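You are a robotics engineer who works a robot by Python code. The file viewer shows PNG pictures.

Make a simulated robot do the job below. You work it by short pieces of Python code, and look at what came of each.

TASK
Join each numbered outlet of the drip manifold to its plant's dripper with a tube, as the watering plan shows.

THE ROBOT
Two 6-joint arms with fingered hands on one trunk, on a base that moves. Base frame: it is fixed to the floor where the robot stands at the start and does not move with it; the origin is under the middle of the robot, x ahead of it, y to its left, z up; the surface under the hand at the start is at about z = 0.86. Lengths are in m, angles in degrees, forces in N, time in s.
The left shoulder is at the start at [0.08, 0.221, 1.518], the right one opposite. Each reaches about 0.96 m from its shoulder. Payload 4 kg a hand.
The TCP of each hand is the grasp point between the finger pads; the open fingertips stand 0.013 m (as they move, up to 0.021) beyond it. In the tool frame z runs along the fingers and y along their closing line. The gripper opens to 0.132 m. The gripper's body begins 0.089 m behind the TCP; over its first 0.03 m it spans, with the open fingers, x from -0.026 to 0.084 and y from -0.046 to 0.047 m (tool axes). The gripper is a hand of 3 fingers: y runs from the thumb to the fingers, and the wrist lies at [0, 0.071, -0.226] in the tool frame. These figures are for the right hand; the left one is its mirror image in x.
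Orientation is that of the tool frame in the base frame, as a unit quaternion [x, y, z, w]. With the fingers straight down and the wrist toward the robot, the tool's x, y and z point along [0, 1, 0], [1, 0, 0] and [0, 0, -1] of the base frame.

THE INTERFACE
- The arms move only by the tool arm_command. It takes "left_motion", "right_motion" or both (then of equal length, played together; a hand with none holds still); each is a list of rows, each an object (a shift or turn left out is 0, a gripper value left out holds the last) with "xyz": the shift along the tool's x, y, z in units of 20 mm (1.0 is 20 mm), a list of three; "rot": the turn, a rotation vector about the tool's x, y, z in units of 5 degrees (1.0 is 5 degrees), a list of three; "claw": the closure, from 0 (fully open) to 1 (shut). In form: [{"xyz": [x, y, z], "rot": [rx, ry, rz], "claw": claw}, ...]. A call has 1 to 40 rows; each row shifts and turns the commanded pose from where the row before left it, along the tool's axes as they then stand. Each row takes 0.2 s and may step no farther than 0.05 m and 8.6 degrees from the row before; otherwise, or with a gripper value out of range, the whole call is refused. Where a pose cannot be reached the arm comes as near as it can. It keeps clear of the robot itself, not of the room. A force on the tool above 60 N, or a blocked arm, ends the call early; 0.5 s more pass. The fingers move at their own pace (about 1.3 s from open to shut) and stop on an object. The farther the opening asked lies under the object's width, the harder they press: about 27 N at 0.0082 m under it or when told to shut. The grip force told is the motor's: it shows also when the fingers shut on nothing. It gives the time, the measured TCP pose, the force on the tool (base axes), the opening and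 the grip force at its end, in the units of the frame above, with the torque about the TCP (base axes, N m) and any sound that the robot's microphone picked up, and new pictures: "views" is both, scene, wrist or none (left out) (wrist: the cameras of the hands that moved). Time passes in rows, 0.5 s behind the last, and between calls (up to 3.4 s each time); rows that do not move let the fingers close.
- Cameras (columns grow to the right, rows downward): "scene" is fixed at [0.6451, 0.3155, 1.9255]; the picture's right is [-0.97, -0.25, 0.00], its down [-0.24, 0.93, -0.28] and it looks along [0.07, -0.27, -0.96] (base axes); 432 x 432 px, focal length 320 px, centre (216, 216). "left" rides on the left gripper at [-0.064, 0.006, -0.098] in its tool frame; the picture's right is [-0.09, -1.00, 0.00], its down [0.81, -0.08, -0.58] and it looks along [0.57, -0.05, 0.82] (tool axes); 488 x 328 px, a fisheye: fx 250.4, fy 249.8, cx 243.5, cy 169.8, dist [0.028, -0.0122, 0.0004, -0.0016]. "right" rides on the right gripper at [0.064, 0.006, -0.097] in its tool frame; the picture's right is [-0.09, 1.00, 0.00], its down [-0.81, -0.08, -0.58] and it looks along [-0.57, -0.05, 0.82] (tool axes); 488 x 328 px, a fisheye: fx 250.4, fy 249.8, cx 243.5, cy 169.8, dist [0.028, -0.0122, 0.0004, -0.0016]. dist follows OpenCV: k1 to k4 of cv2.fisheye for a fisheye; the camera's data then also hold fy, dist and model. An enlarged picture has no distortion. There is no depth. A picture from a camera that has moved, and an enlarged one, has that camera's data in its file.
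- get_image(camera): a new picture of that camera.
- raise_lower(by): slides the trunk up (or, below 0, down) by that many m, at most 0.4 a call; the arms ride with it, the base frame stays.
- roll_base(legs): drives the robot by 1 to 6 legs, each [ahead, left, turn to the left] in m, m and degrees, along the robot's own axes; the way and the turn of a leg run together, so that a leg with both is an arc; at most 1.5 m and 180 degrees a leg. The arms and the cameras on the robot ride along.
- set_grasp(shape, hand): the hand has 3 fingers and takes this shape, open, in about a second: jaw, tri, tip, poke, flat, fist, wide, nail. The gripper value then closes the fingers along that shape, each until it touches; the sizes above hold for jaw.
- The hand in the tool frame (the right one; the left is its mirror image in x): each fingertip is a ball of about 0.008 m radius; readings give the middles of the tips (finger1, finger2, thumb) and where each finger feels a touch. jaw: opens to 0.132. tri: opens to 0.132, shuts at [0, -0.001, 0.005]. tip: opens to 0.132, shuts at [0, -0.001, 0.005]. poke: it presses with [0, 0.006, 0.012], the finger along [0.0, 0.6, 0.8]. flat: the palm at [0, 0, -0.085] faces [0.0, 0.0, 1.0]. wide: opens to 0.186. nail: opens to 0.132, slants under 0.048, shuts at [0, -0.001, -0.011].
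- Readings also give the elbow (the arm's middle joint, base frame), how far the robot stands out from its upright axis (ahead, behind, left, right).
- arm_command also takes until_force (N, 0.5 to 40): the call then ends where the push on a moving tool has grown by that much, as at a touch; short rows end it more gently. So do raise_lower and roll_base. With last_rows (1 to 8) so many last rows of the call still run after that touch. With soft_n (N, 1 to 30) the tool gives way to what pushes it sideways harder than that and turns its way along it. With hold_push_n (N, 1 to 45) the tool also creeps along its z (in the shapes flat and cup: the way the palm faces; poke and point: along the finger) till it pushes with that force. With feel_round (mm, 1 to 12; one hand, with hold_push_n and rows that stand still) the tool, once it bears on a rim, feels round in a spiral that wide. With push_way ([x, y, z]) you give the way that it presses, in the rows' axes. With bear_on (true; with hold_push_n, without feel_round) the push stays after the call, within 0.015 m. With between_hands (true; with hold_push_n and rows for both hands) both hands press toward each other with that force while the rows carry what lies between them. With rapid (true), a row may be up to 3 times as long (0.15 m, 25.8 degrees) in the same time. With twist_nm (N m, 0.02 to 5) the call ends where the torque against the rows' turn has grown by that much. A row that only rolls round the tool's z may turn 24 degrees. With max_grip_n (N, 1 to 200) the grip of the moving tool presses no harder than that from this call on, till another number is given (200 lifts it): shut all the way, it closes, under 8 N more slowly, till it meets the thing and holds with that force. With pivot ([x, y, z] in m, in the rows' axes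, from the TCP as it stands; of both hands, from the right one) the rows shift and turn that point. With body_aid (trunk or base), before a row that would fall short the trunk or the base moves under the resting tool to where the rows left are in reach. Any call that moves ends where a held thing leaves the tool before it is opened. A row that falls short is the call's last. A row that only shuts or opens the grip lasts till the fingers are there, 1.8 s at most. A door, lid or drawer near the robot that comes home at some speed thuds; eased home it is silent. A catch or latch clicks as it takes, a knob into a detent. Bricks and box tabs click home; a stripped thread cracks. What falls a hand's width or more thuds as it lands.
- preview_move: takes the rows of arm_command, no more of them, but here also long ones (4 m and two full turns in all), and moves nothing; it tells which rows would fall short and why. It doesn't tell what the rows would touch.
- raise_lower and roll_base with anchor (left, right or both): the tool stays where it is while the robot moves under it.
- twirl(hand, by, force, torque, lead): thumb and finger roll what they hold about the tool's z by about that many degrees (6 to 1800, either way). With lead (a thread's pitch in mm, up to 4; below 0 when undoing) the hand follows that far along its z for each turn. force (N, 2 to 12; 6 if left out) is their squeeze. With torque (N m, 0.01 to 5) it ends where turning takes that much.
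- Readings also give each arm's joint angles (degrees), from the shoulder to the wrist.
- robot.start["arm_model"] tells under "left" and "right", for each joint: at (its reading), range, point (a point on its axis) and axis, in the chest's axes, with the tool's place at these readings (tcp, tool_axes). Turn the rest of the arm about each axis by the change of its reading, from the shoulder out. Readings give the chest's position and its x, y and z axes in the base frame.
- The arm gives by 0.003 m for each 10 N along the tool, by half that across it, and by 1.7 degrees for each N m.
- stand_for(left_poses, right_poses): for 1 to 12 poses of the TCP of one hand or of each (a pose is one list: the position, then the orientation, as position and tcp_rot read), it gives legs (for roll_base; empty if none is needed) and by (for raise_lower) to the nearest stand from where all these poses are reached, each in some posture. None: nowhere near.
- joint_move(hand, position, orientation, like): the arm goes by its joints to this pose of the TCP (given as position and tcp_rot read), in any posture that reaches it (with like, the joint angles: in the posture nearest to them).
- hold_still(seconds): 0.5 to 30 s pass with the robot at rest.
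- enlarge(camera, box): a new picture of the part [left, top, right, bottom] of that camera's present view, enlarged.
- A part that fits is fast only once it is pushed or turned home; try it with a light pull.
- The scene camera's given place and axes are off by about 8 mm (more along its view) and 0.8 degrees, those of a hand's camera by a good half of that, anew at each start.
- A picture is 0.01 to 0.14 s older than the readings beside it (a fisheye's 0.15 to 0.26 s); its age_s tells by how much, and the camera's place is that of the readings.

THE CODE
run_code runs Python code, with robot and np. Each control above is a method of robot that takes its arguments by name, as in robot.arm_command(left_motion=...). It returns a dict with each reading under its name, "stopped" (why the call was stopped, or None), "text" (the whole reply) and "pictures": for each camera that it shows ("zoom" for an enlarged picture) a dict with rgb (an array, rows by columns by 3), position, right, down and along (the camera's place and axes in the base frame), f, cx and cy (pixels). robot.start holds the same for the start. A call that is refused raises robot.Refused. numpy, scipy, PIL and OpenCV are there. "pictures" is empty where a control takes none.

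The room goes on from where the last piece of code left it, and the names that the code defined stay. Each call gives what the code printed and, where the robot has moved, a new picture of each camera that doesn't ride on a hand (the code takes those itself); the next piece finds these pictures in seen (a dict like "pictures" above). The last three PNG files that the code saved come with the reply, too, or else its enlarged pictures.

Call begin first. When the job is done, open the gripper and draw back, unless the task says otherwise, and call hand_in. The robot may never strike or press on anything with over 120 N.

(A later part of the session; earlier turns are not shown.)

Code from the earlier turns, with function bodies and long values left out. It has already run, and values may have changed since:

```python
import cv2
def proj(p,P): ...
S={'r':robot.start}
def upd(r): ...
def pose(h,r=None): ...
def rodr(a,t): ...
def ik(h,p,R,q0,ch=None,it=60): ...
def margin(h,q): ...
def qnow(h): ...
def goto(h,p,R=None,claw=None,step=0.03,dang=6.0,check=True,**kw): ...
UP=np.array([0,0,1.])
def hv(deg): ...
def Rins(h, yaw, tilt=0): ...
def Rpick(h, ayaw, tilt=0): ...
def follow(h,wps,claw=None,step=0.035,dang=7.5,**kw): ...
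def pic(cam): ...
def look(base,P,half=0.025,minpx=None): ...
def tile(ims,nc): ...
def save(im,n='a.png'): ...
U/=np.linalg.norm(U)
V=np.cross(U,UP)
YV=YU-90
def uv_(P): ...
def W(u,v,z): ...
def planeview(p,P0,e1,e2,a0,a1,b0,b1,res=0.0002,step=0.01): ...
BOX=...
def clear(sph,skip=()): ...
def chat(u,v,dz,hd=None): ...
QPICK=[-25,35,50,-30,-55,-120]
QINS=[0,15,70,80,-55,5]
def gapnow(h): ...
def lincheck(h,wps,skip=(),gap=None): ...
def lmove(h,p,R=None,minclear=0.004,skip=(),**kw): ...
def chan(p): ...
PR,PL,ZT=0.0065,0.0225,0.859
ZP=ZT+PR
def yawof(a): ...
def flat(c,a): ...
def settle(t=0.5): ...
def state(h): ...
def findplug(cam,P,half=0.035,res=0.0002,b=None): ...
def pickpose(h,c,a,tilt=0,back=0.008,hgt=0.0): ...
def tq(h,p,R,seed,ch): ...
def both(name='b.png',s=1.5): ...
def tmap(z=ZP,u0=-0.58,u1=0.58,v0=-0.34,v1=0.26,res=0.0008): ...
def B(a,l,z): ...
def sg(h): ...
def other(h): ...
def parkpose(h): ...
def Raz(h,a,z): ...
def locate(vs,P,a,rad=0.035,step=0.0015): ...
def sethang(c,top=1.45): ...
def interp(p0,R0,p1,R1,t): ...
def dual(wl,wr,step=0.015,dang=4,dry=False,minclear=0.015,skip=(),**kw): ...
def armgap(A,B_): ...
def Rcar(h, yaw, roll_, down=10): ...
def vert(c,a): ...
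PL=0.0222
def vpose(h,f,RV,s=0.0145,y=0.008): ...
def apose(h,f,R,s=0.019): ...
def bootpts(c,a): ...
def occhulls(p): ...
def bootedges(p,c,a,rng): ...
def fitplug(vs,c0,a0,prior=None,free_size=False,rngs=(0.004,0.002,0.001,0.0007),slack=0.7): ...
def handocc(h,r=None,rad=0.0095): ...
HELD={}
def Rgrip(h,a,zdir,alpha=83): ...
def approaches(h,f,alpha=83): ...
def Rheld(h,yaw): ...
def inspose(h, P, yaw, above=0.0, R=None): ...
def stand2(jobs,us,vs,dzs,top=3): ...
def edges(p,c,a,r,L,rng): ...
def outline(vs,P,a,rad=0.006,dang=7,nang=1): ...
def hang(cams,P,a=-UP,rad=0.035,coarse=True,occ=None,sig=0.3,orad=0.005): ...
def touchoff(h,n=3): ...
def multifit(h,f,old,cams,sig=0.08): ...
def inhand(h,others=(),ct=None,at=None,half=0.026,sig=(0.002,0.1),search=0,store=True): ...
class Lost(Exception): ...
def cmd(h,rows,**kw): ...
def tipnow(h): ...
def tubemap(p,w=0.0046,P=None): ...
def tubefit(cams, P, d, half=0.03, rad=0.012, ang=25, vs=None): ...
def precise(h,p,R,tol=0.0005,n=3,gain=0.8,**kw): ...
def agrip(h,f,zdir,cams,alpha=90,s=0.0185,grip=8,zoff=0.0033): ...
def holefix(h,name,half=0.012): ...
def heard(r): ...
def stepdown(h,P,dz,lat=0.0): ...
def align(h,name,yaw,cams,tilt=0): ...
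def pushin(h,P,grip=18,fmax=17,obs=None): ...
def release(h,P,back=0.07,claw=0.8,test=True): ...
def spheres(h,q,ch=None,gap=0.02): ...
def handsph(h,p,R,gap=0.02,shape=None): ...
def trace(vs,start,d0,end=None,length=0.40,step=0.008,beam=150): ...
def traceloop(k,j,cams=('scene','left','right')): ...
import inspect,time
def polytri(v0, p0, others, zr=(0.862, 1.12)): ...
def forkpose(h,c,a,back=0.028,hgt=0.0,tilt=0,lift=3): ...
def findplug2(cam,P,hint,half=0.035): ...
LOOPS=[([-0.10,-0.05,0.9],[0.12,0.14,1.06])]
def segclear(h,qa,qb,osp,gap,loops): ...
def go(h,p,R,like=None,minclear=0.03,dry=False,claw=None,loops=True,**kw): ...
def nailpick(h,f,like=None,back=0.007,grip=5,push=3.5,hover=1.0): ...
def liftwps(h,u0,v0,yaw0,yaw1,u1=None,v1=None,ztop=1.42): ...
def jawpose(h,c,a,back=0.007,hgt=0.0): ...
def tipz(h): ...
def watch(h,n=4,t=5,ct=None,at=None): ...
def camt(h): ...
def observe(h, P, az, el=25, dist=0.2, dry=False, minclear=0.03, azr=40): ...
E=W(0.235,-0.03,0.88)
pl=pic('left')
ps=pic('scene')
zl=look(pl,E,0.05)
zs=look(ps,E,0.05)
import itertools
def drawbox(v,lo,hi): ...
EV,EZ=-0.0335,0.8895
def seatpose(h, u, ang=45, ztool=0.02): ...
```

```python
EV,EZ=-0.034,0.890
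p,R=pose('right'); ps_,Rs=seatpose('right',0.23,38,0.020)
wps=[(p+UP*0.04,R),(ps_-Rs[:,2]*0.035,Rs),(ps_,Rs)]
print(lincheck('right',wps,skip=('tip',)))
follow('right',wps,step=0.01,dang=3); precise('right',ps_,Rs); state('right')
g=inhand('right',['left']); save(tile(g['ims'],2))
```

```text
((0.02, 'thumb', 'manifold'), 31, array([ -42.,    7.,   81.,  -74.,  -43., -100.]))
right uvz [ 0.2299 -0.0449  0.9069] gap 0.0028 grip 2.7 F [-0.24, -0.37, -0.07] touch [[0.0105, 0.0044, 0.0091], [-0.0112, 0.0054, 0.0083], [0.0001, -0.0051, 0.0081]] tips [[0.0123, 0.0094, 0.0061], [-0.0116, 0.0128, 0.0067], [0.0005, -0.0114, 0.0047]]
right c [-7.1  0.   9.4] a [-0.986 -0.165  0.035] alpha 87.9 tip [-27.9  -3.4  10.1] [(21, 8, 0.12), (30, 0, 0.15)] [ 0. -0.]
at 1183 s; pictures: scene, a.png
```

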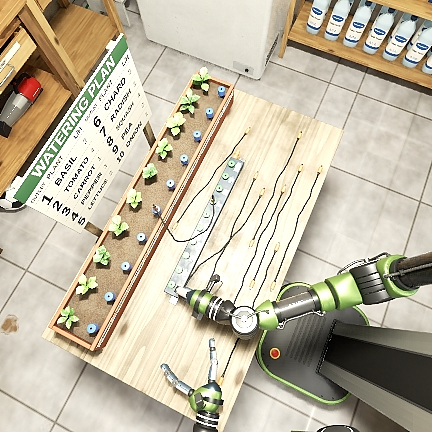

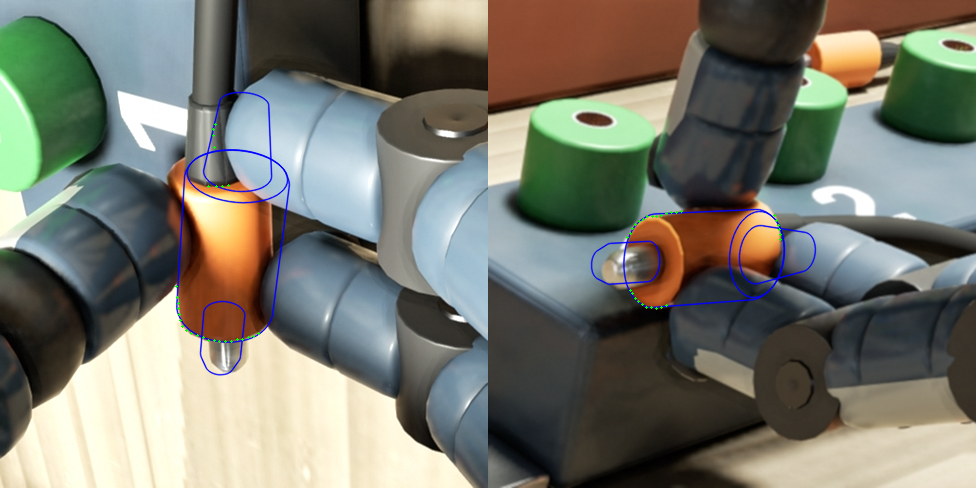

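```python
HELD['right']=(np.array([-0.0067,0.001,0.0087]),np.array([-1,-0.02,0.0]))
def eqoff(h,n=3):
    T=touchoff(h,n)
    if T is None: return None,None
    d=(T[0]-T[1])[:,2]*1000; return (d[0]+d[1])/4+d[2]/2,d
E0=W(0.23,EV,EZ)
for zt in (0.017,0.0155,0.014,0.0128,0.0116,0.0105):
    p1,R1=seatpose('right',0.23,38,zt); goto('right',p1,R1,check=False); settle(0.5)
    o,d=eqoff('right',2); p,R=pose('right'); F=R.T@np.array(S['r']['right_mean force'])
    print('edge in tool',np.round(R.T@(E0-p)*1000,1),'F',np.round(F,1),'off',o and round(o,1),d,S['r']['right_fingertips'],S['r']['right_finger_force'])
    if o is None or o<0.3 or np.linalg.norm(F)>7: break
P=pose('right')[0]; save(tile([look(pic(c),P,0.03)['rgb'] for c in ('right','left')],2))
```

```text
edge in tool [ 0.6  1.1 17.6] F [-0.3 -0.4 -0.8] off 2.5 [1.7  1.25 3.55] [[0.0123, 0.0094, 0.0061], [-0.0116, 0.0128, 0.0067], [0.0005, -0.0114, 0.0047]] 2.6
edge in tool [ 0.7  1.2 17.2] F [-1.  -1.1 -3.1] off 2.6 [2.1  1.6  3.25] [[0.0123, 0.0094, 0.0061], [-0.0114, 0.0116, 0.0062], [0.0005, -0.0114, 0.0047]] 2.1
edge in tool [ 0.7  3.3 13.9] F [-0.9 -1.4 -6.9] off 2.2 [2.4  1.9  2.25] [[0.0126, 0.0085, 0.0046], [-0.0114, 0.0116, 0.0062], [0.0, -0.0128, 0.0054]] 2.7
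at 1191 s; pictures: scene, a.png
```

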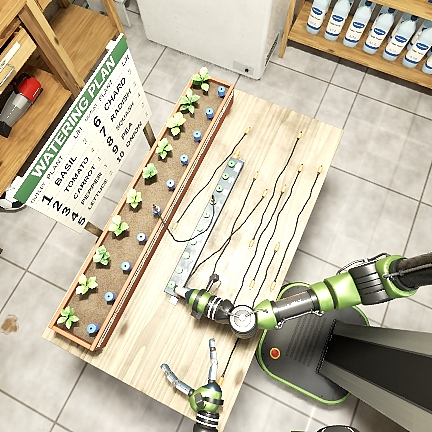

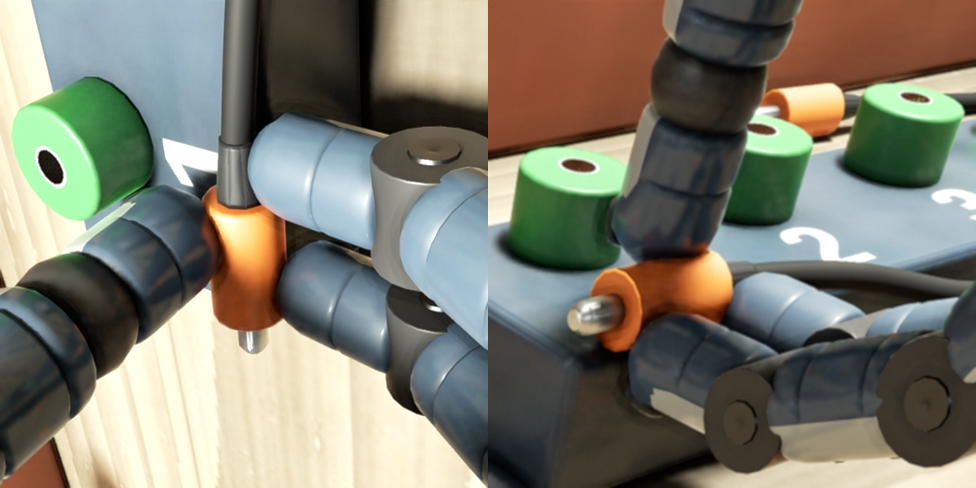

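```python
def rep(h,E0):
    o,d=eqoff(h,2); p,R=pose(h); F=R.T@np.array(S['r'][h+'_mean force'])
    print('edge in tool',np.round(R.T@(E0-p)*1000,1),'F',np.round(F,1),'off',o and round(o,1),d,S['r'][h+'_fingertips'],S['r'][h+'_finger_force']); return o,F
cmd('right',[{'claw':1.0},{}],max_grip_n=1); settle(1.5); rep('right',E0); print(S['r']['right_touch'])
P=pose('right')[0]; save(tile([look(pic(c),P,0.03)['rgb'] for c in ('right','left')],2))
```

```text
edge in tool [ 0.3  1.8 13.7] F [-0.5 -1.1 -5.5] off 2.4 [2.1  2.75 2.3 ] [[0.0126, 0.0085, 0.0046], [-0.0122, 0.0115, 0.0043], [-0.0002, -0.0138, 0.005]] 0.6
[[0.0102, 0.003, 0.0067], [-0.0111, 0.0049, 0.0069], [-0.0003, -0.0079, 0.0076]]
at 1194 s; pictures: scene, a.png
```

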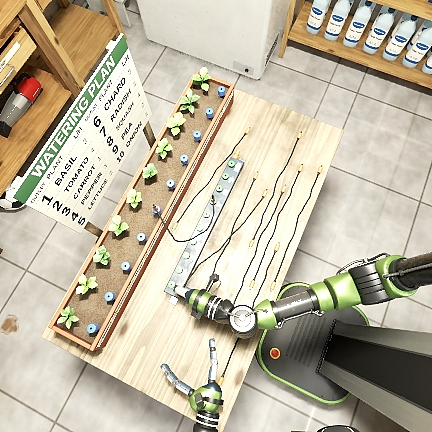

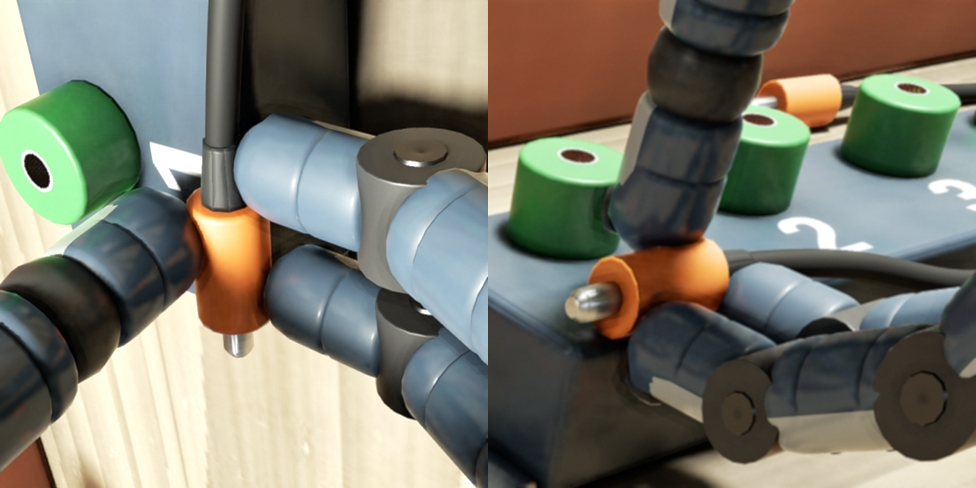

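```python
cmd('right',[{'claw':0.90},{}],max_grip_n=200); settle(0.5); state('right'); p,R=pose('right'); print(np.round(R.T@(E0-p)*1000,1))
P=pose('right')[0]; save(tile([look(pic(c),P,0.03)['rgb'] for c in ('right','left')],2))
```

```text
right uvz [ 0.2307 -0.0399  0.904 ] gap 0.0113 grip 0.1 F [-0.02, -0.26, -0.08] touch None tips [[0.0119, 0.0151, 0.0052], [-0.0121, 0.0145, 0.0067], [-0.0007, -0.0157, 0.004]]
[ 0.7  3.9 14.7]
at 1196 s; pictures: scene, a.png
```

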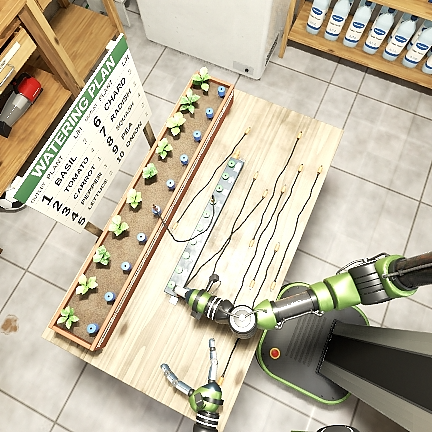

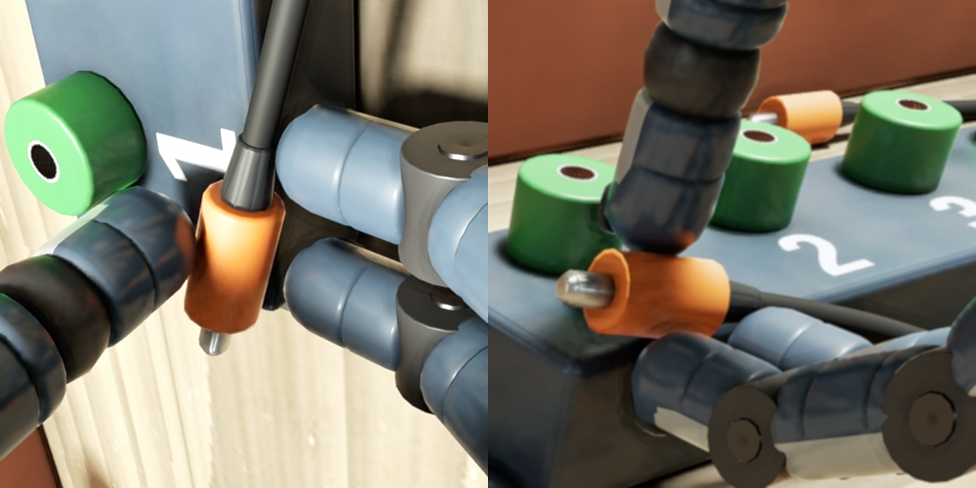

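```python
g=inhand('right',['left'],[-0.007,-0.003,0.005],[-0.96,-0.2,-0.1],search=2,sig=(0.004,0.3),store=False); save(tile(g['ims'],2))
```

```text
right c [-6.4 -2.6  7.2] a [-0.961 -0.275  0.005] alpha 89.7 tip [-26.7  -8.4   7.3] [(60, 18, 0.01), (56, 0, 0.09)] [0.2 1.8]
at 1196 s; pictures: a.png
```

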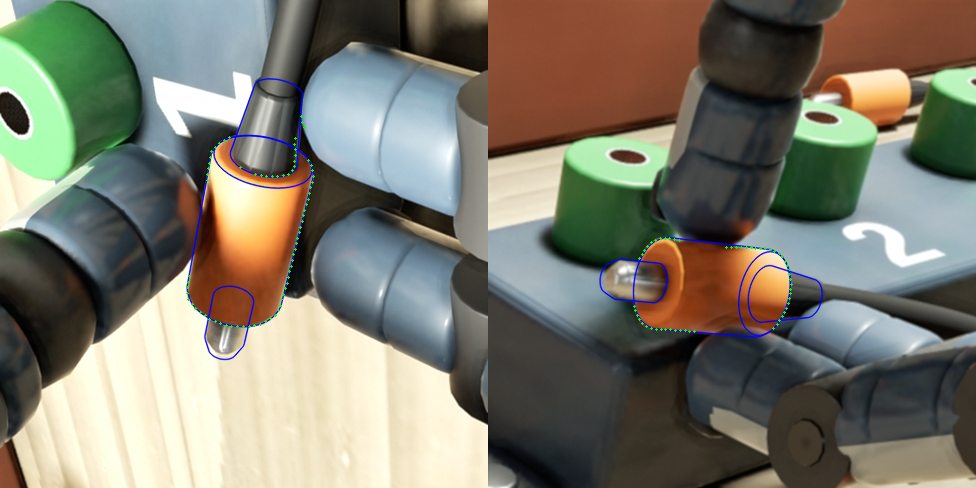

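```python
p,R=pose('right'); goto('right',p+R@np.array([0,0.0005,0.0032]),Rs,check=False); settle(0.6); p,R=pose('right'); print(np.round(R.T@(E0-p)*1000,1)); state('right')
g=inhand('right',['left'],[-0.0064,-0.003,0.005],[-0.96,-0.27,0],search=1,sig=(0.004,0.3),store=False); ims=g['ims']
cmd('right',[{'claw':1.0},{}],max_grip_n=3); rep('right',E0)
P=pose('right')[0]; save(tile(ims+[look(pic(c),P,0.03)['rgb'] for c in ('right','left')],2))
```

```text
[-0.6 -0.1  8.3]
right uvz [ 0.2295 -0.0392  0.8965] gap 0.0113 grip 0.1 F [0.22, 0.32, 0.48] touch None tips [[0.0119, 0.0151, 0.0052], [-0.0121, 0.0145, 0.0067], [-0.0007, -0.0157, 0.004]]
right c [-8.4 -2.4  0.7] a [-0.961 -0.276  0.013] alpha 89.2 tip [-28.7  -8.2   0.9] [(66, 13, 0.06), (59, 0, 0.07)] [-0.1 -0. ]
edge in tool [-0.8 -1.2  7.3] F [ 0.1  2.7 -2.4] off 4.0 [4.75 5.2  3.05] [[0.0114, 0.0081, 0.0054], [-0.0121, 0.0088, 0.005], [0.0, -0.0077, 0.0034]] 3.2
at 1200 s; pictures: scene, a.png
```

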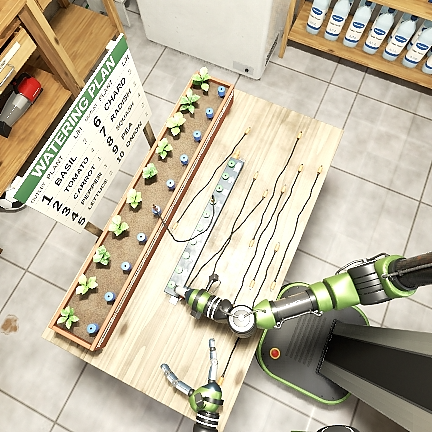

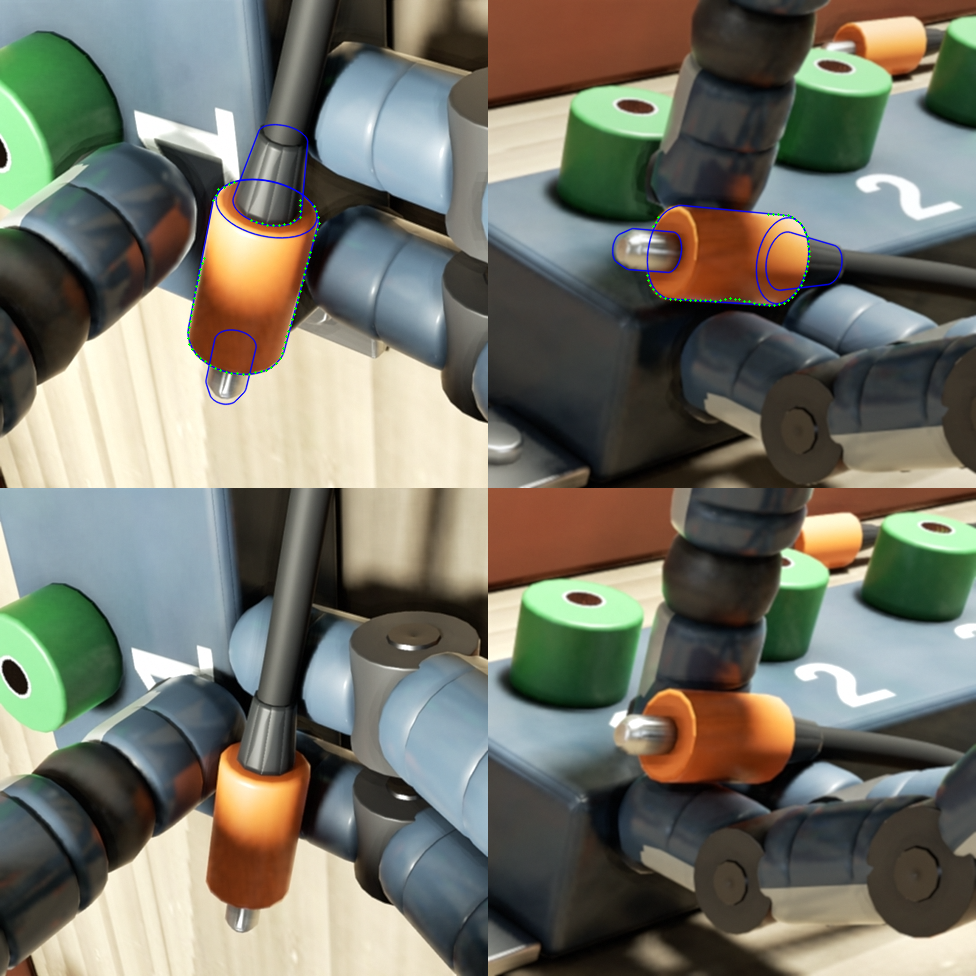

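```python
p,R=pose('right'); goto('right',p-R[:,2]*0.02,R,step=0.005); state('right')
go('left',W(0.52,-0.14,1.0),Rins('left',YV-10,0),like=QINS)
Rv=Rpick('right',YV+90,0)
wps=[(W(0.26,-0.09,0.925),Raz('right',U,V*0.45-UP*0.89)),(W(0.285,-0.135,0.905),Rv),(W(0.29,-0.14,0.880),Rv)]
print(lincheck('right',wps)); follow('right',wps,step=0.008,dang=3); settle(); 
P=pose('right')[0]; ims=[look(pic('right'),P,0.04)['rgb']]
cmd('right',[{'claw':0.7},{},{}],max_grip_n=200); settle(1); ims.append(look(pic('right'),P,0.04)['rgb']); save(tile(ims,2))
```

```text
right uvz [ 0.2287 -0.0501  0.9131] gap 0.0002 grip 3.1 F [0.4, 0.0, 0.2] touch None tips [[0.0116, 0.0047, 0.005], [-0.0127, 0.0054, 0.0047], [0.0, -0.0077, 0.0034]]
left [  33   -4   81   75 -108   -9] -> [ 49  -8  91  89 -99  -7] clear (0.0349, 'tip', 'table') range [ 0.41 -0.14  0.93] [ 0.52 -0.13  1.  ]
((0.007, 'tip', 'table'), 38, array([ -45.,   17.,   79.,  -29.,  -68., -131.]))
at 1211 s; pictures: scene, a.png
```

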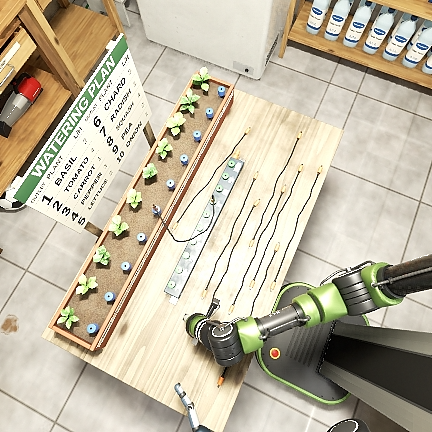

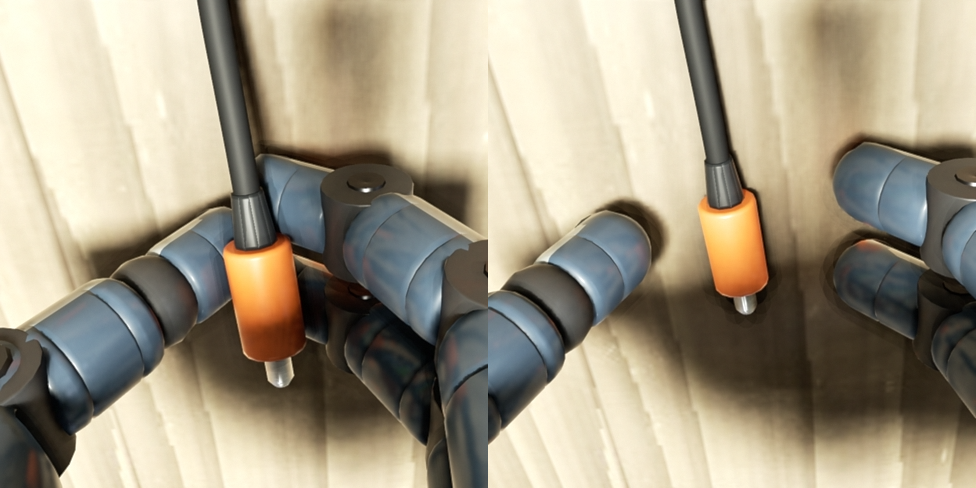

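```python
lmove('right',pose('right')[0]+UP*0.035); f=findplug2('right',W(0.295,-0.14,ZP),U); fT4=f
QCAR=[-20,30,110,-20,-70,-85]
res=[]
for dz in (-0.06,0.05):
  for ahead in (0.5,0.56,0.62):
    for z in (1.1,1.2,1.3,1.45):
      for ya,yb in ((45,-40),(55,-30),(60,-25),(70,-15),(35,-45)):
        for lat in (-0.05,0.05,0.12):
            ch=chat(0,-0.7,dz); P=W(lat,-0.7+ahead,z)
            Ra=Rpick('right',YV+ya,88); Rb=Rins('left',YV+yb,0)
            qa,ea=ik('right',P,Ra,QCAR,ch,it=25); qb,eb=ik('left',P-UP*0.053,Rb,QINS,ch,it=25)
            if max(ea,eb)>1e-3: continue
            g_=armgap(spheres('right',qa,ch,gap=0.01),spheres('left',qb,ch,gap=0.03))
            res.append((round(min(margin('right',qa),margin('left',qb),abs(qa[4]),135-qa[2]+10,135-qb[2]+10),0),dz,ahead,z,ya,yb,lat,np.round(qa).astype(int).tolist(),np.round(qb).astype(int).tolist(),g_))
res.sort(key=lambda x:-x[0])
for z in (1.1,1.2,1.3,1.45):
    for r_ in [r for r in res if r[3]==z][:5]: print(r_)
```

```text
plug [ 0.2998 -0.139   0.8656] 94.1 [(62, 26, 0.21)]
(np.float64(33.0), 0.05, 0.5, 1.1, 35, -45, -0.05, [-27, -23, 102, -104, -33, 16], [-11, -5, 76, 95, -75, -19], (0.021, 'tip', 'tip'))
(29.0, 0.05, 0.5, 1.1, 45, -40, 0.05, [-37, -16, 97, -101, -33, 13], [6, -8, 80, 91, -86, -19], (0.022, 'tip', 'tip'))
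(np.float64(28.0), -0.06, 0.5, 1.1, 45, -40, 0.05, [-37, -18, 117, -73, -34, -21], [6, -13, 103, 90, -86, 0], (0.022, 'tip', 'tip'))
(np.float64(28.0), -0.06, 0.5, 1.1, 55, -30, 0.12, [-40, -12, 112, -66, -28, -27], [16, -17, 106, 90, -86, -1], (0.022, 'tip', 'tip'))
(np.float64(28.0), -0.06, 0.56, 1.1, 45, -40, 0.05, [-31, -10, 110, -66, -28, -27], [5, -4, 94, 90, -85, 0], (0.022, 'tip', 'tip'))
(np.float64(34.0), -0.06, 0.62, 1.2, 70, -15, -0.05, [2, 6, 111, 53, -42, -137], [-23, -1, 108, 65, -36, 30], (0.022, 'tip', 'tip'))
(np.float64(33.0), -0.06, 0.62, 1.2, 70, -15, 0.05, [-12, 7, 109, 35, -33, -122], [-7, -5, 112, 75, -50, 23], (0.022, 'tip', 'tip'))
(np.float64(31.0), -0.06, 0.62, 1.2, 55, -30, 0.12, [-29, 7, 110, -28, -31, -66], [11, 2, 105, 87, -81, 17], (0.022, 'tip', 'tip'))
(np.float64(29.0), -0.06, 0.62, 1.2, 45, -40, 0.05, [-26, 1, 116, -38, -35, -58], [4, 6, 100, 88, -84, 16], (0.022, 'tip', 'tip'))
(np.float64(29.0), -0.06, 0.62, 1.2, 55, -30, 0.05, [-20, 2, 115, -10, -29, -83], [0, 1, 106, 84, -71, 18], (0.022, 'tip', 'tip'))
(33.0, 0.05, 0.62, 1.3, 70, -15, -0.05, [2, 5, 110, 55, -41, -139], [-23, -1, 106, 67, -35, 27], (0.022, 'tip', 'tip'))
(np.float64(31.0), 0.05, 0.62, 1.3, 70, -15, 0.05, [-12, 6, 108, 37, -31, -124], [-7, -5, 111, 76, -50, 21], (0.022, 'tip', 'tip'))
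(np.float64(30.0), 0.05, 0.62, 1.3, 45, -40, 0.05, [-26, 1, 115, -40, -34, -56], [4, 6, 99, 88, -84, 14], (0.022, 'tip', 'tip'))
(np.float64(30.0), 0.05, 0.62, 1.3, 55, -30, 0.12, [-29, 6, 108, -30, -30, -65], [11, 1, 104, 88, -81, 15], (0.022, 'tip', 'tip'))
(np.float64(30.0), 0.05, 0.62, 1.3, 60, -25, -0.05, [-2, 1, 115, 36, -32, -123], [-17, 1, 104, 77, -50, 20], (0.022, 'tip', 'tip'))
(np.float64(24.0), 0.05, 0.62, 1.45, 55, -30, 0.12, [-29, 18, 121, -18, -52, -80], [11, 10, 120, 84, -83, 40], (0.022, 'tip', 'tip'))
(22.0, 0.05, 0.62, 1.45, 45, -40, 0.12, [-35, 18, 121, -37, -57, -68], [13, 15, 113, 92, -93, 38], (0.022, 'tip', 'tip'))
(np.float64(22.0), 0.05, 0.62, 1.45, 60, -25, 0.12, [-26, 19, 120, -8, -51, -86], [9, 8, 123, 79, -78, 42], (0.022, 'tip', 'tip'))
(np.float64(22.0), 0.05, 0.62, 1.45, 70, -15, -0.05, [2, 17, 122, 39, -58, -115], [-23, 8, 123, 44, -50, 58], (0.022, 'tip', 'tip'))
(np.float64(21.0), -0.06, 0.62, 1.45, 45, -40, 0.12, [-35, 32, 124, -32, -71, -79], [13, 26, 119, 93, -92, 55], (0.022, 'tip', 'tip'))
at 1212 s; pictures: scene, 1979_zoom.png, 1981_zoom.png
```

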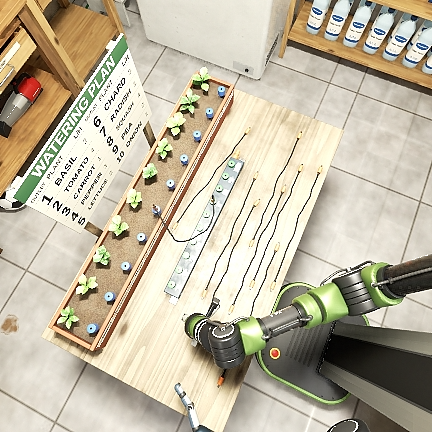

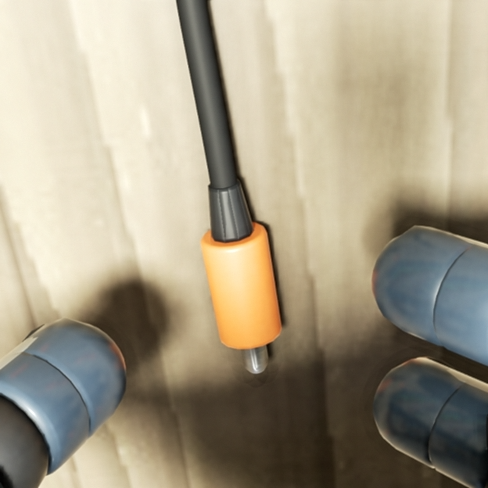

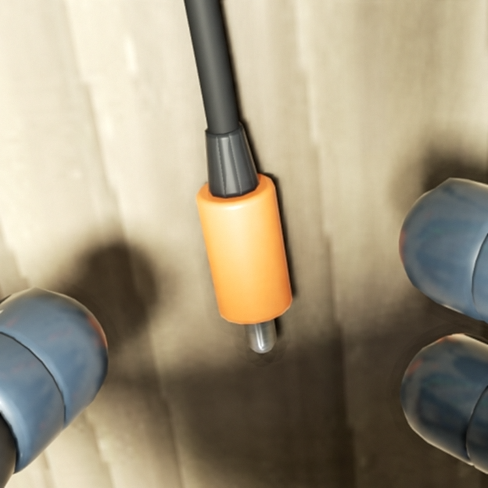

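```python
def jawpick(h,f,back=0.007,grip=2.5,hover=0.97,z0=None,claw=0.8):
    z0=ZT if z0 is None else z0
    def jp(f):
        p,R=jawpose(h,f['c'],f['a'],back); p[2]=z0+0.015; return p,R
    if S['r'][h+'_shape']!='jaw': upd(robot.set_grasp(shape='jaw',hand=h))
    cmd(h,[{'claw':claw}],max_grip_n=200); pp,Rp=jp(f)
    if np.linalg.norm((pose(h)[0]-pp)[:2])>0.03:
        ph=pp.copy(); ph[2]=hover-ZT+z0; go(h,ph,Rp,like=QPICK)
    lmove(h,pp+UP*0.03,Rp); settle()
    pr_=flat if z0==ZT else (lambda c,a: flat(c+UP*(ZT-z0),a))
    f=fitplug([look(pic(h),f['c'],0.03)],f['c'],f['a'],prior=pr_); print('plug',uv_(f['c']),round(yawof(f['a'])-YV,1),f['rms'])
    if f['rms'][0][0]<40: save(f['ims'][0]); raise Exception('poor fit')
    pp,Rp=jp(f); precise(h,pp+UP*0.006,Rp,tol=0.0008)
    cmd(h,[{}]*10,hold_push_n=3); v0=look(pic(h),f['c'],0.04); print('tips',tipz(h)+(ZT-z0)*1000,S['r'].get(h+'_mean force'))
    cmd(h,[{'claw':1.0}],hold_push_n=3,max_grip_n=grip)
    p,R=pose(h); goto(h,p+UP*0.014,step=0.007,check=False); settle(0.5)
    o,d=eqoff(h); print('offset',o,d); 
    g=inhand(h,[],[-sg(h)*back,0.001,0.0085],[-sg(h),0,0]); save(tile([f['ims'][0],v0['rgb'],g['ims'][0]],3))
    if o is None or o>3.2: state(h); raise Exception('bad pick')
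    return g
go('left',W(0.50,-0.16,1.12),Rins('left',YV-5,0),like=QINS)
g=jawpick('right',fT4)
wps=[(W(0.29,-0.135,0.93),Rpick('right',YV+92,12)),(W(0.28,-0.13,1.0),Rpick('right',YV+88,30)),(W(0.265,-0.12,1.1),Rpick('right',YV+75,55)),(W(0.25,-0.10,1.2),Rpick('right',YV+60,75)),(W(0.24,-0.09,1.24),Rpick('right',YV+52,84)),(W(0.22,-0.09,1.2),Rpick('right',YV+48,88))]
print(lincheck('right',wps))
for i,w in enumerate(wps):
    follow('right',[w],step=0.012,dang=3)
    if i in(1,3,5):
        o,d=eqoff('right'); print(i,o,d)
        assert o<3.2
```

```text
left [  50   -8   92   88 -100   -7] -> [ 48 -17 119  91 -93  12] clear (0.067, 'thumb', 'wrist') range [ 0.5  -0.16  1.02] [ 0.52 -0.14  1.12]
plug [ 0.2972 -0.1389  0.8656] 93.3 [(78, 26, 0.01)]
tips [11.  10.1 11.3] [-0.13, -0.47, 1.35]
offset 2.916666666666667 [3.9    0.9667 3.4   ]
right c [-6.6 -1.9  8.7] a [-0.976 -0.215 -0.033] alpha 91.9 tip [-27.2  -6.5   8. ] [(24, 8, 0.12)] []
((0.0289, 'tip', 'table'), 17, array([-30.,  -8., 126., -40., -36., -57.]))
1 3.1416666666666666 [3.7667 0.4667 4.1667]
3 2.6666666666666665 [3.9333 0.7333 3.    ]
5 2.275 [4.2667 0.9667 1.9333]
at 1246 s; pictures: scene, a.png
```

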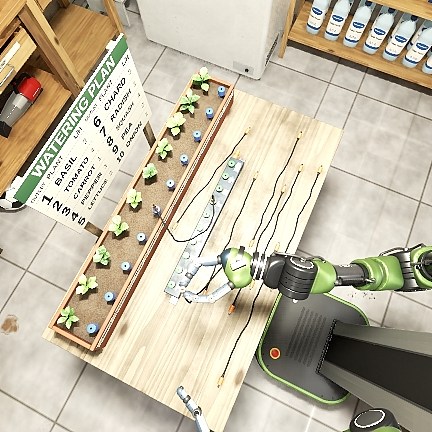

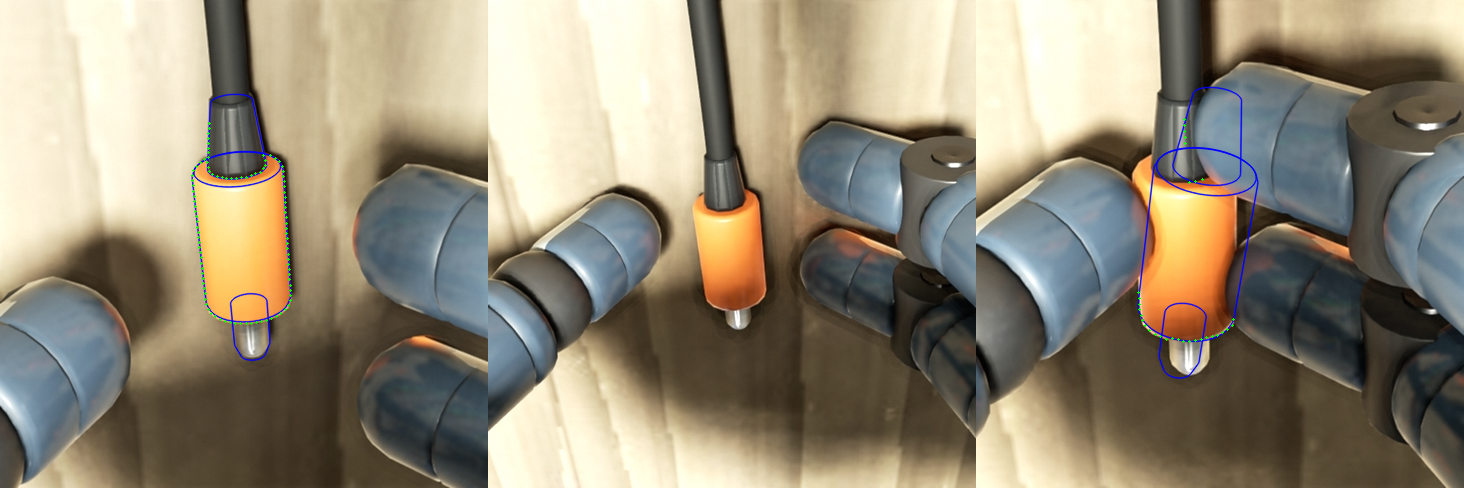

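```python
def tubeguess(A,s=0.055):
    p,R=pose(A); return p+R@np.array([sg(A)*s,0,0.0075]),R[:,0]*sg(A)
A_,B_='right','left'
P,d=tubeguess(A_); Rb=Rgrip(B_,d,hv(YV-38),90)
go(B_,P-Rb[:,2]*0.075,Rb,like=QINS,claw=0.6); settle(0.7)
t=tubefit([B_,A_],P,d,rad=0.010); save(tile(t['ims']+[cv2.resize(pic(B_)['rgb'],(726,488))[:,119:607]],3)); print(eqoff(A_))
```

```text
left [ 49 -18 120  91 -94  12] -> [ 15 -13 119  92 -93  18] clear (0.022, 'tip', 'fing') range [ 0.27 -0.15  1.12] [ 0.47 -0.14  1.14]
tube [ 0.2325 -0.0814  1.1418] [ 0.31  0.1  -0.94] 0.86
(np.float64(2.541666666666666), array([5.1667, 1.1333, 1.9333]))
at 1251 s; pictures: scene, a.png
```

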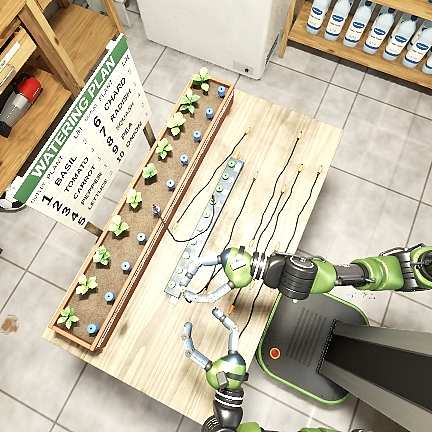

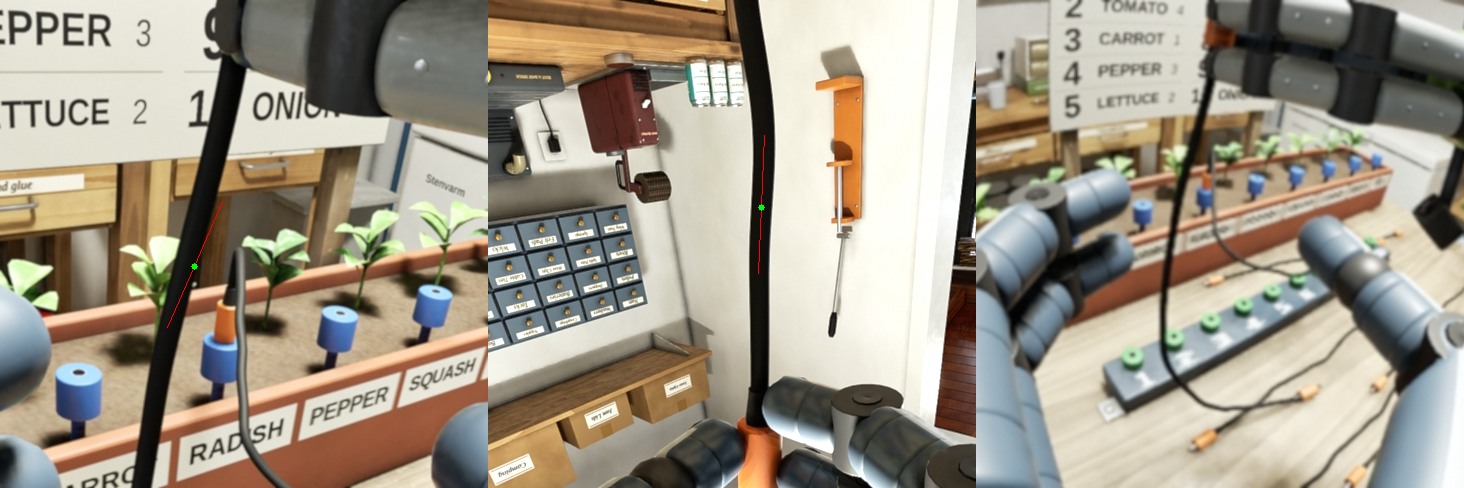

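```python
def pinch(h,c,d,zdir,grip=5):
    R=Rgrip(h,d,zdir,90); p=c-R[:,2]*0.0035
    o=other(h); print('hands',armgap(handsph(h,p,R,0.05),handsph(o,*pose(o),gap=gapnow(o))))
    lmove(h,p-R[:,2]*0.04,R); precise(h,p,R,step=0.012,tol=0.0008); return R
dm=t['a']+d; dm/=np.linalg.norm(dm)
Rb=pinch(B_,t['c'],dm,hv(YV-38))
t=tubefit([B_,A_],t['c'],t['a'],rad=0.005,ang=12); p,R=pose(B_); e=R.T@(t['c']-p); print(np.round(e*1000,1)); ims=t['ims']
if abs(e[2]-0.0035)>0.001 or abs(e[1])>0.003: precise(B_,p+R@np.array([0,e[1],e[2]-0.0035]),Rb,tol=0.0007)
cmd(B_,[{'claw':c} for c in (0.7,0.8,0.86,0.9)],max_grip_n=4); cmd(B_,[{'claw':1.0},{}],max_grip_n=4); settle(); state(B_); state(A_)
ims+=[look(pic(c),t['c']+UP*0.02,0.04)['rgb'] for c in (B_,A_)]; save(tile(ims,2))
```

```text
hands (0.027, 'thumb', 'fing')
tube [ 0.2334 -0.0804  1.1422] [ 0.18  0.02 -0.98] 0.58
[-0.7  1.3  4.2]
left uvz [ 0.2351 -0.0844  1.1418] gap 0.0 grip 4.2 F [0.23, 0.26, 0.85] touch None tips [[-0.0122, 0.0067, 0.0072], [0.0112, 0.0058, 0.0057], [0.0002, -0.0102, 0.0051]]
right uvz [ 0.2173 -0.0887  1.1977] gap 0.0052 grip 2.7 F [-0.45, -0.52, -0.84] touch [[0.0107, 0.0026, 0.0082], [-0.0112, 0.0043, 0.0072], [-0.0008, -0.007, 0.0072]] tips [[0.0119, 0.0089, 0.0044], [-0.0118, 0.011, 0.006], [-0.0006, -0.0135, 0.0049]]
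at 1263 s; pictures: scene, a.png
```

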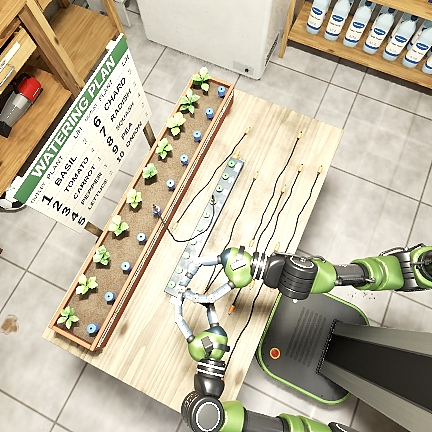

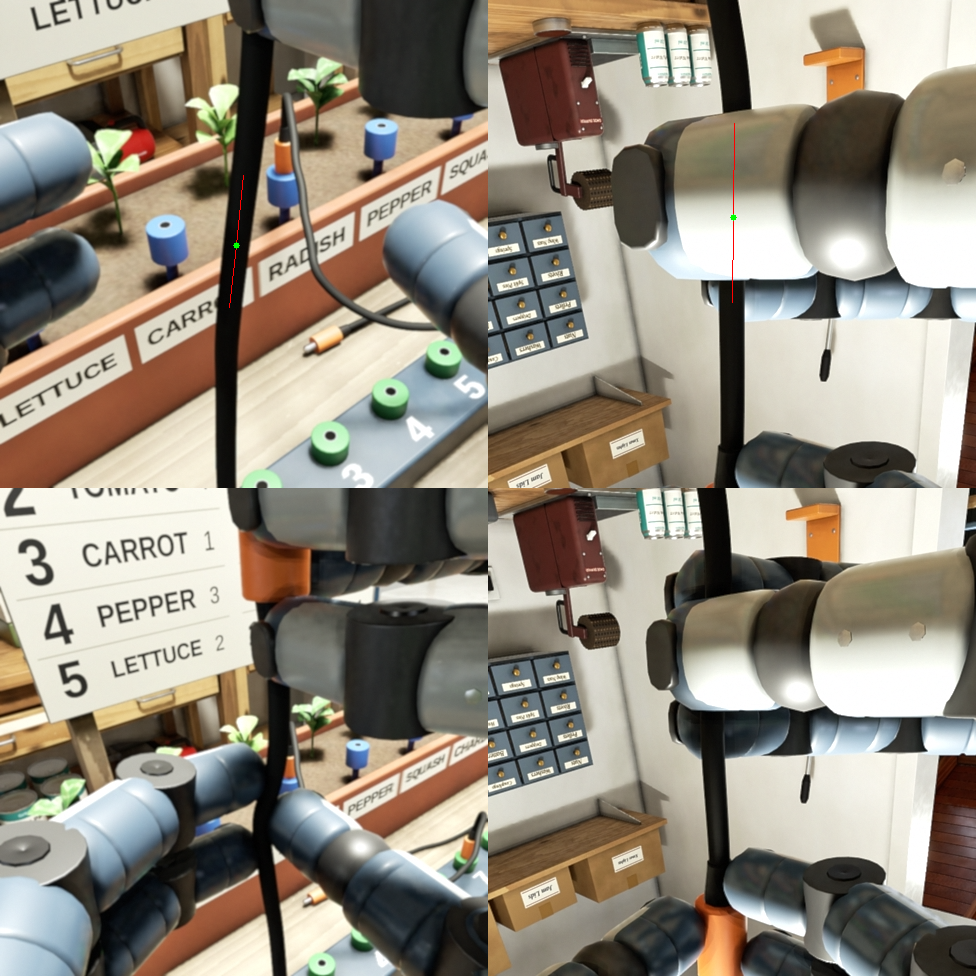

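```python
cmd(A_,[{'claw':0.85},{'claw':0.78},{'claw':0.72},{}],max_grip_n=200); settle(1.0); state(A_)
p,R=pose(A_); f=hang([A_,B_],p+R@np.array([-sg(A_)*0.007,0,0.007]),a=-sg(A_)*R[:,0],rad=0.015,occ=handocc(A_)); print(np.round(R.T@(f['c']-p)*1000,1),np.round(R.T@f['a'],2)); save(tile(f['ims'],2))
```

```text
right uvz [ 0.2174 -0.0887  1.1978] gap 0.0366 grip 0.0 F [0.23, -0.04, 0.1] touch None tips [[0.012, 0.0264, 0.0049], [-0.0117, 0.0262, 0.0044], [0.0003, -0.0269, 0.0036]]
hang [ 0.2046 -0.0933  1.1965] axis [-0.446 -0.219  0.868] [(78, 35, 0.06), (13, 11, 0.07)] [ 1.2 -0.4] 52 286
[  1.8  -5.1 -12.6] [-0.85 -0.13 -0.51]
at 1266 s; pictures: scene, a.png
```

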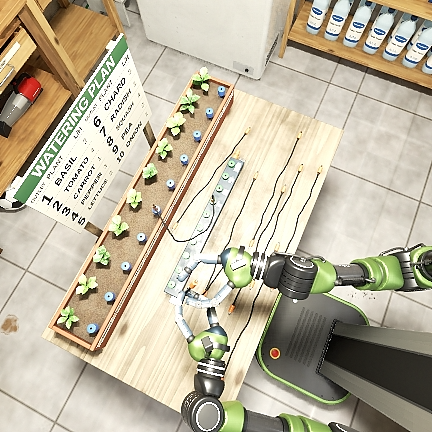

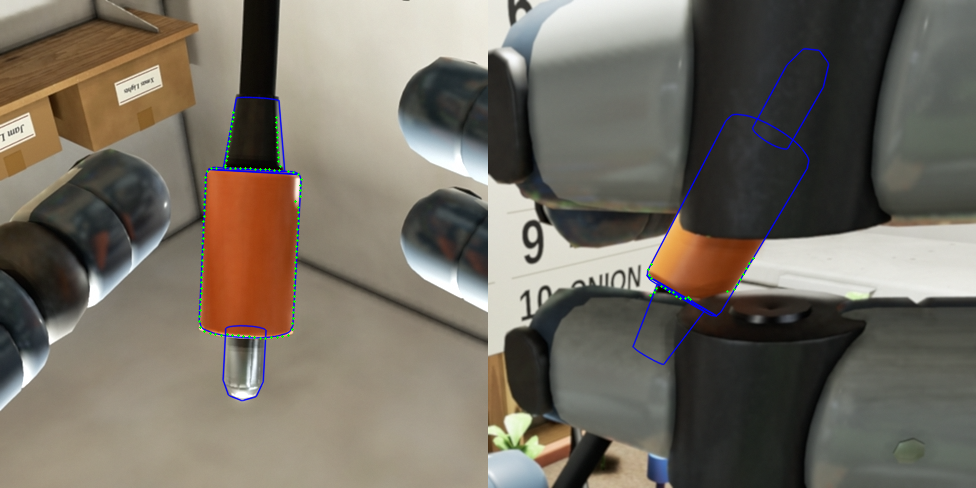

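```python
def gpose(h,f,zdir,alpha=90,s=0.0185,zoff=0.0033):
    R=Rgrip(h,f['a'],zdir,alpha); return f['c']+f['a']*(PL/2-s)-R[:,2]*zoff,R
pa,Ra=gpose(A_,f,pose(A_)[1][:,2]); q,e=ik(A_,pa,Ra,qnow(A_)); print(np.round(qnow(A_)),np.round(q),e,armgap(spheres(A_,q,gap=0.036),spheres(B_,qnow(B_),gap=0.002)))
# alternative: roll the pinching hand 10 deg so that the plug stands more upright
ax=np.cross(f['a'],UP); ax/=np.linalg.norm(ax); pb,Rb_=pose(B_); Rb2=rodr(ax,np.radians(8))@Rb_; print(lincheck(B_,[(pb,Rb2)]))
```

```text
[-30.  -9. 126. -39. -36. -58.] [ -33.  -10.  108. -105.  -31.   35.] 0.0 (0.009, 'fing', 'thumb')
((0.2171, 'fore', 'table'), 29, array([  7.,  -5., 113.,  87., -86.,  19.]))
at 1266 s; pictures: none, as the robot has not moved
```

```python
goto(B_,pb,Rb2,dang=2); settle(1.5)
a0=rodr(ax,np.radians(16))@f['a']; f=hang([A_,B_],pb+(rodr(ax,np.radians(12))@(f['c']-pb)),a=a0,rad=0.018,occ=handocc(A_)); p,R=pose(A_); print(np.round(R.T@(f['c']-p)*1000,1),np.round(R.T@f['a'],2)); save(tile(f['ims'],2))
pa,Ra=gpose(A_,f,pose(A_)[1][:,2]); q,e=ik(A_,pa,Ra,qnow(A_)); print(np.round(qnow(A_)),np.round(q),e,armgap(spheres(A_,q,gap=0.036),spheres(B_,qnow(B_),gap=0.002)))
```

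```text
hang [ 0.2118 -0.0906  1.2004] axis [-0.333 -0.171  0.927] [(77, 36, 0.07), (9, 4, 0.05)] [0.2 0.6] 69 310
[-2.4 -2.3 -5.6] [-0.91 -0.09 -0.4 ]
[-30.  -9. 126. -39. -36. -58.] [-31. -10. 113. -92. -26.  14.] 0.0 (0.009, 'fing', 'thumb')
at 1269 s; pictures: scene, a.png
```

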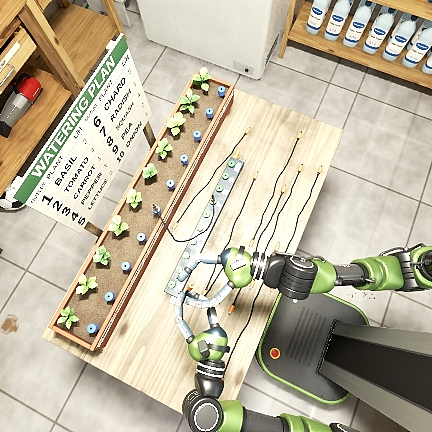

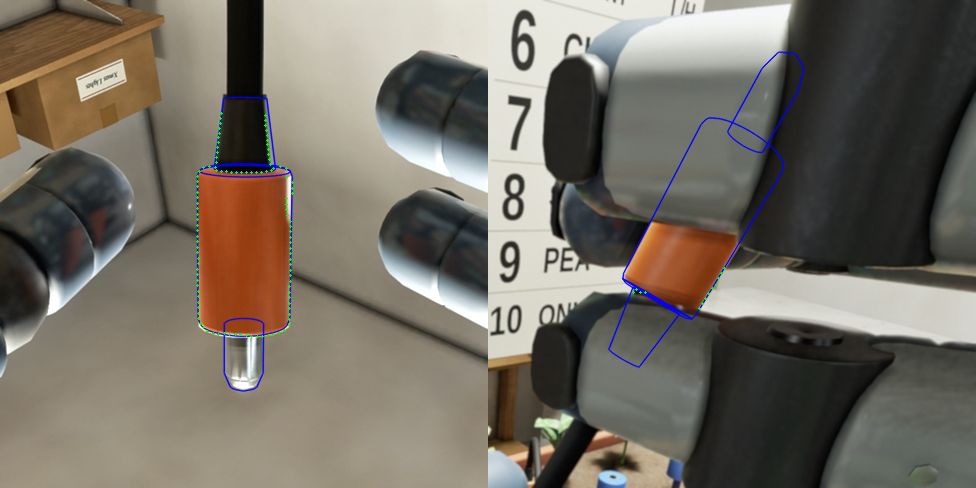

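```python
def gfinish(h,f,R,old,s=0.0185,grip=8,zoff=0.0033):
    def ap_(f,R): return f['c']+f['a']*(PL/2-s)-R@np.array([0,0,zoff])
    precise(h,ap_(f,R),R,step=0.012,dang=4,tol=0.0008,n=3)
    for k in range(3):
        f=multifit(h,f,old,[h]); p,Rm=pose(h); pa=ap_(f,Rm); e=Rm.T@(pa-p); print('  left to go (tool mm)',np.round(e*1000,1))
        if np.abs(e[[0,2]]).max()<0.0009 and abs(e[1])<0.002: break
        if k<2: precise(h,pa,R,tol=0.0006,n=4)
    ims=f['ims'][:2]
    if f['rms'][0][0]<30 or np.abs(e[[0,2]]).max()>0.0018: save(tile(f['ims'],3)); raise Exception('not centred')
    ct=Rm.T@(f['c']-p); at=Rm.T@f['a']; ct[1]=0.0005; at[1]=-0.08
    for k in range(4):
        cmd(h,[{'claw':c} for c in (0.74,0.78,0.82,0.85,0.88)],max_grip_n=4); cmd(h,[{'claw':1.0},{}],max_grip_n=4)
        off,d=eqoff(h)
        if off is None:
            state(h); t=S['r'].get(h+'_touch')
            if not t or t[2] is None or (t[0] is None and t[1] is None): raise Exception('fingers do not touch')
            cmd(h,[{'claw':1.0},{}],max_grip_n=6); off,d=eqoff(h)
            if off is None: state(h); raise Exception('not all fingers touch')
        print('  touch z-offsets',np.round(d,1),'mean',round(off,1))
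        if -1.3<off<1.1: break
        cmd(h,[{'claw':0.72},{}],max_grip_n=200); settle(1.0); p,Rm=pose(h); sh=np.clip(off*1.2e-3,-0.003,0.003); precise(h,p+Rm[:,2]*sh,R,tol=0.0006,n=4); ct[2]-=sh
    else: raise Exception('off the equator')
    cmd(h,[{'claw':1.0},{}],max_grip_n=grip); settle(0.5); state(h)
    g=inhand(h,[],ct,at); save(tile(ims+g['ims'],3)); return g
f=multifit(A_,f,[],[A_]); old=f['vs']
pa,Ra=gpose(A_,f,pose(A_)[1][:,2]); print(lincheck(A_,[(pa,Ra)]))
g=gfinish(A_,f,Ra,old)
```

```text
fit [ 0.2122 -0.0902  1.2008] [-0.34  -0.182  0.923] [77] []
((0.1955, 'cam', 'manifold'), 23, array([-32., -10., 112., -94., -26.,  17.]))
  fit [ 0.2122 -0.0909  1.2018] [-0.342 -0.185  0.921] [78, 77] [-0.6 -1. ]
  left to go (tool mm) [-1.7  1.3  1. ]
  fit [ 0.2128 -0.0902  1.2013] [-0.345 -0.19   0.919] [78, 77] [-0.4 -0.1]
  left to go (tool mm) [ 0.8 -0.6  0.6]
  touch z-offsets [-4.3 -2.3 -2.4] mean -2.9
  touch z-offsets [-1.2 -2.6 -0.4] mean -1.1
right uvz [ 0.2106 -0.0932  1.1933] gap 0.006 grip 8.3 F [0.15, 0.01, 0.24] touch [[0.0102, 0.0038, 0.0041], [-0.0109, 0.0062, 0.0044], [-0.0001, -0.0055, 0.0034]] tips [[0.0121, 0.0095, 0.0046], [-0.0118, 0.0122, 0.0066], [-0.0005, -0.013, 0.0042]]
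right c [-7.   2.   5.2] a [-0.999 -0.021 -0.037] alpha 92.1 tip [-28.1   1.5   4.4] [(38, 20, 0.07)] []
at 1297 s; pictures: scene, a.png
```

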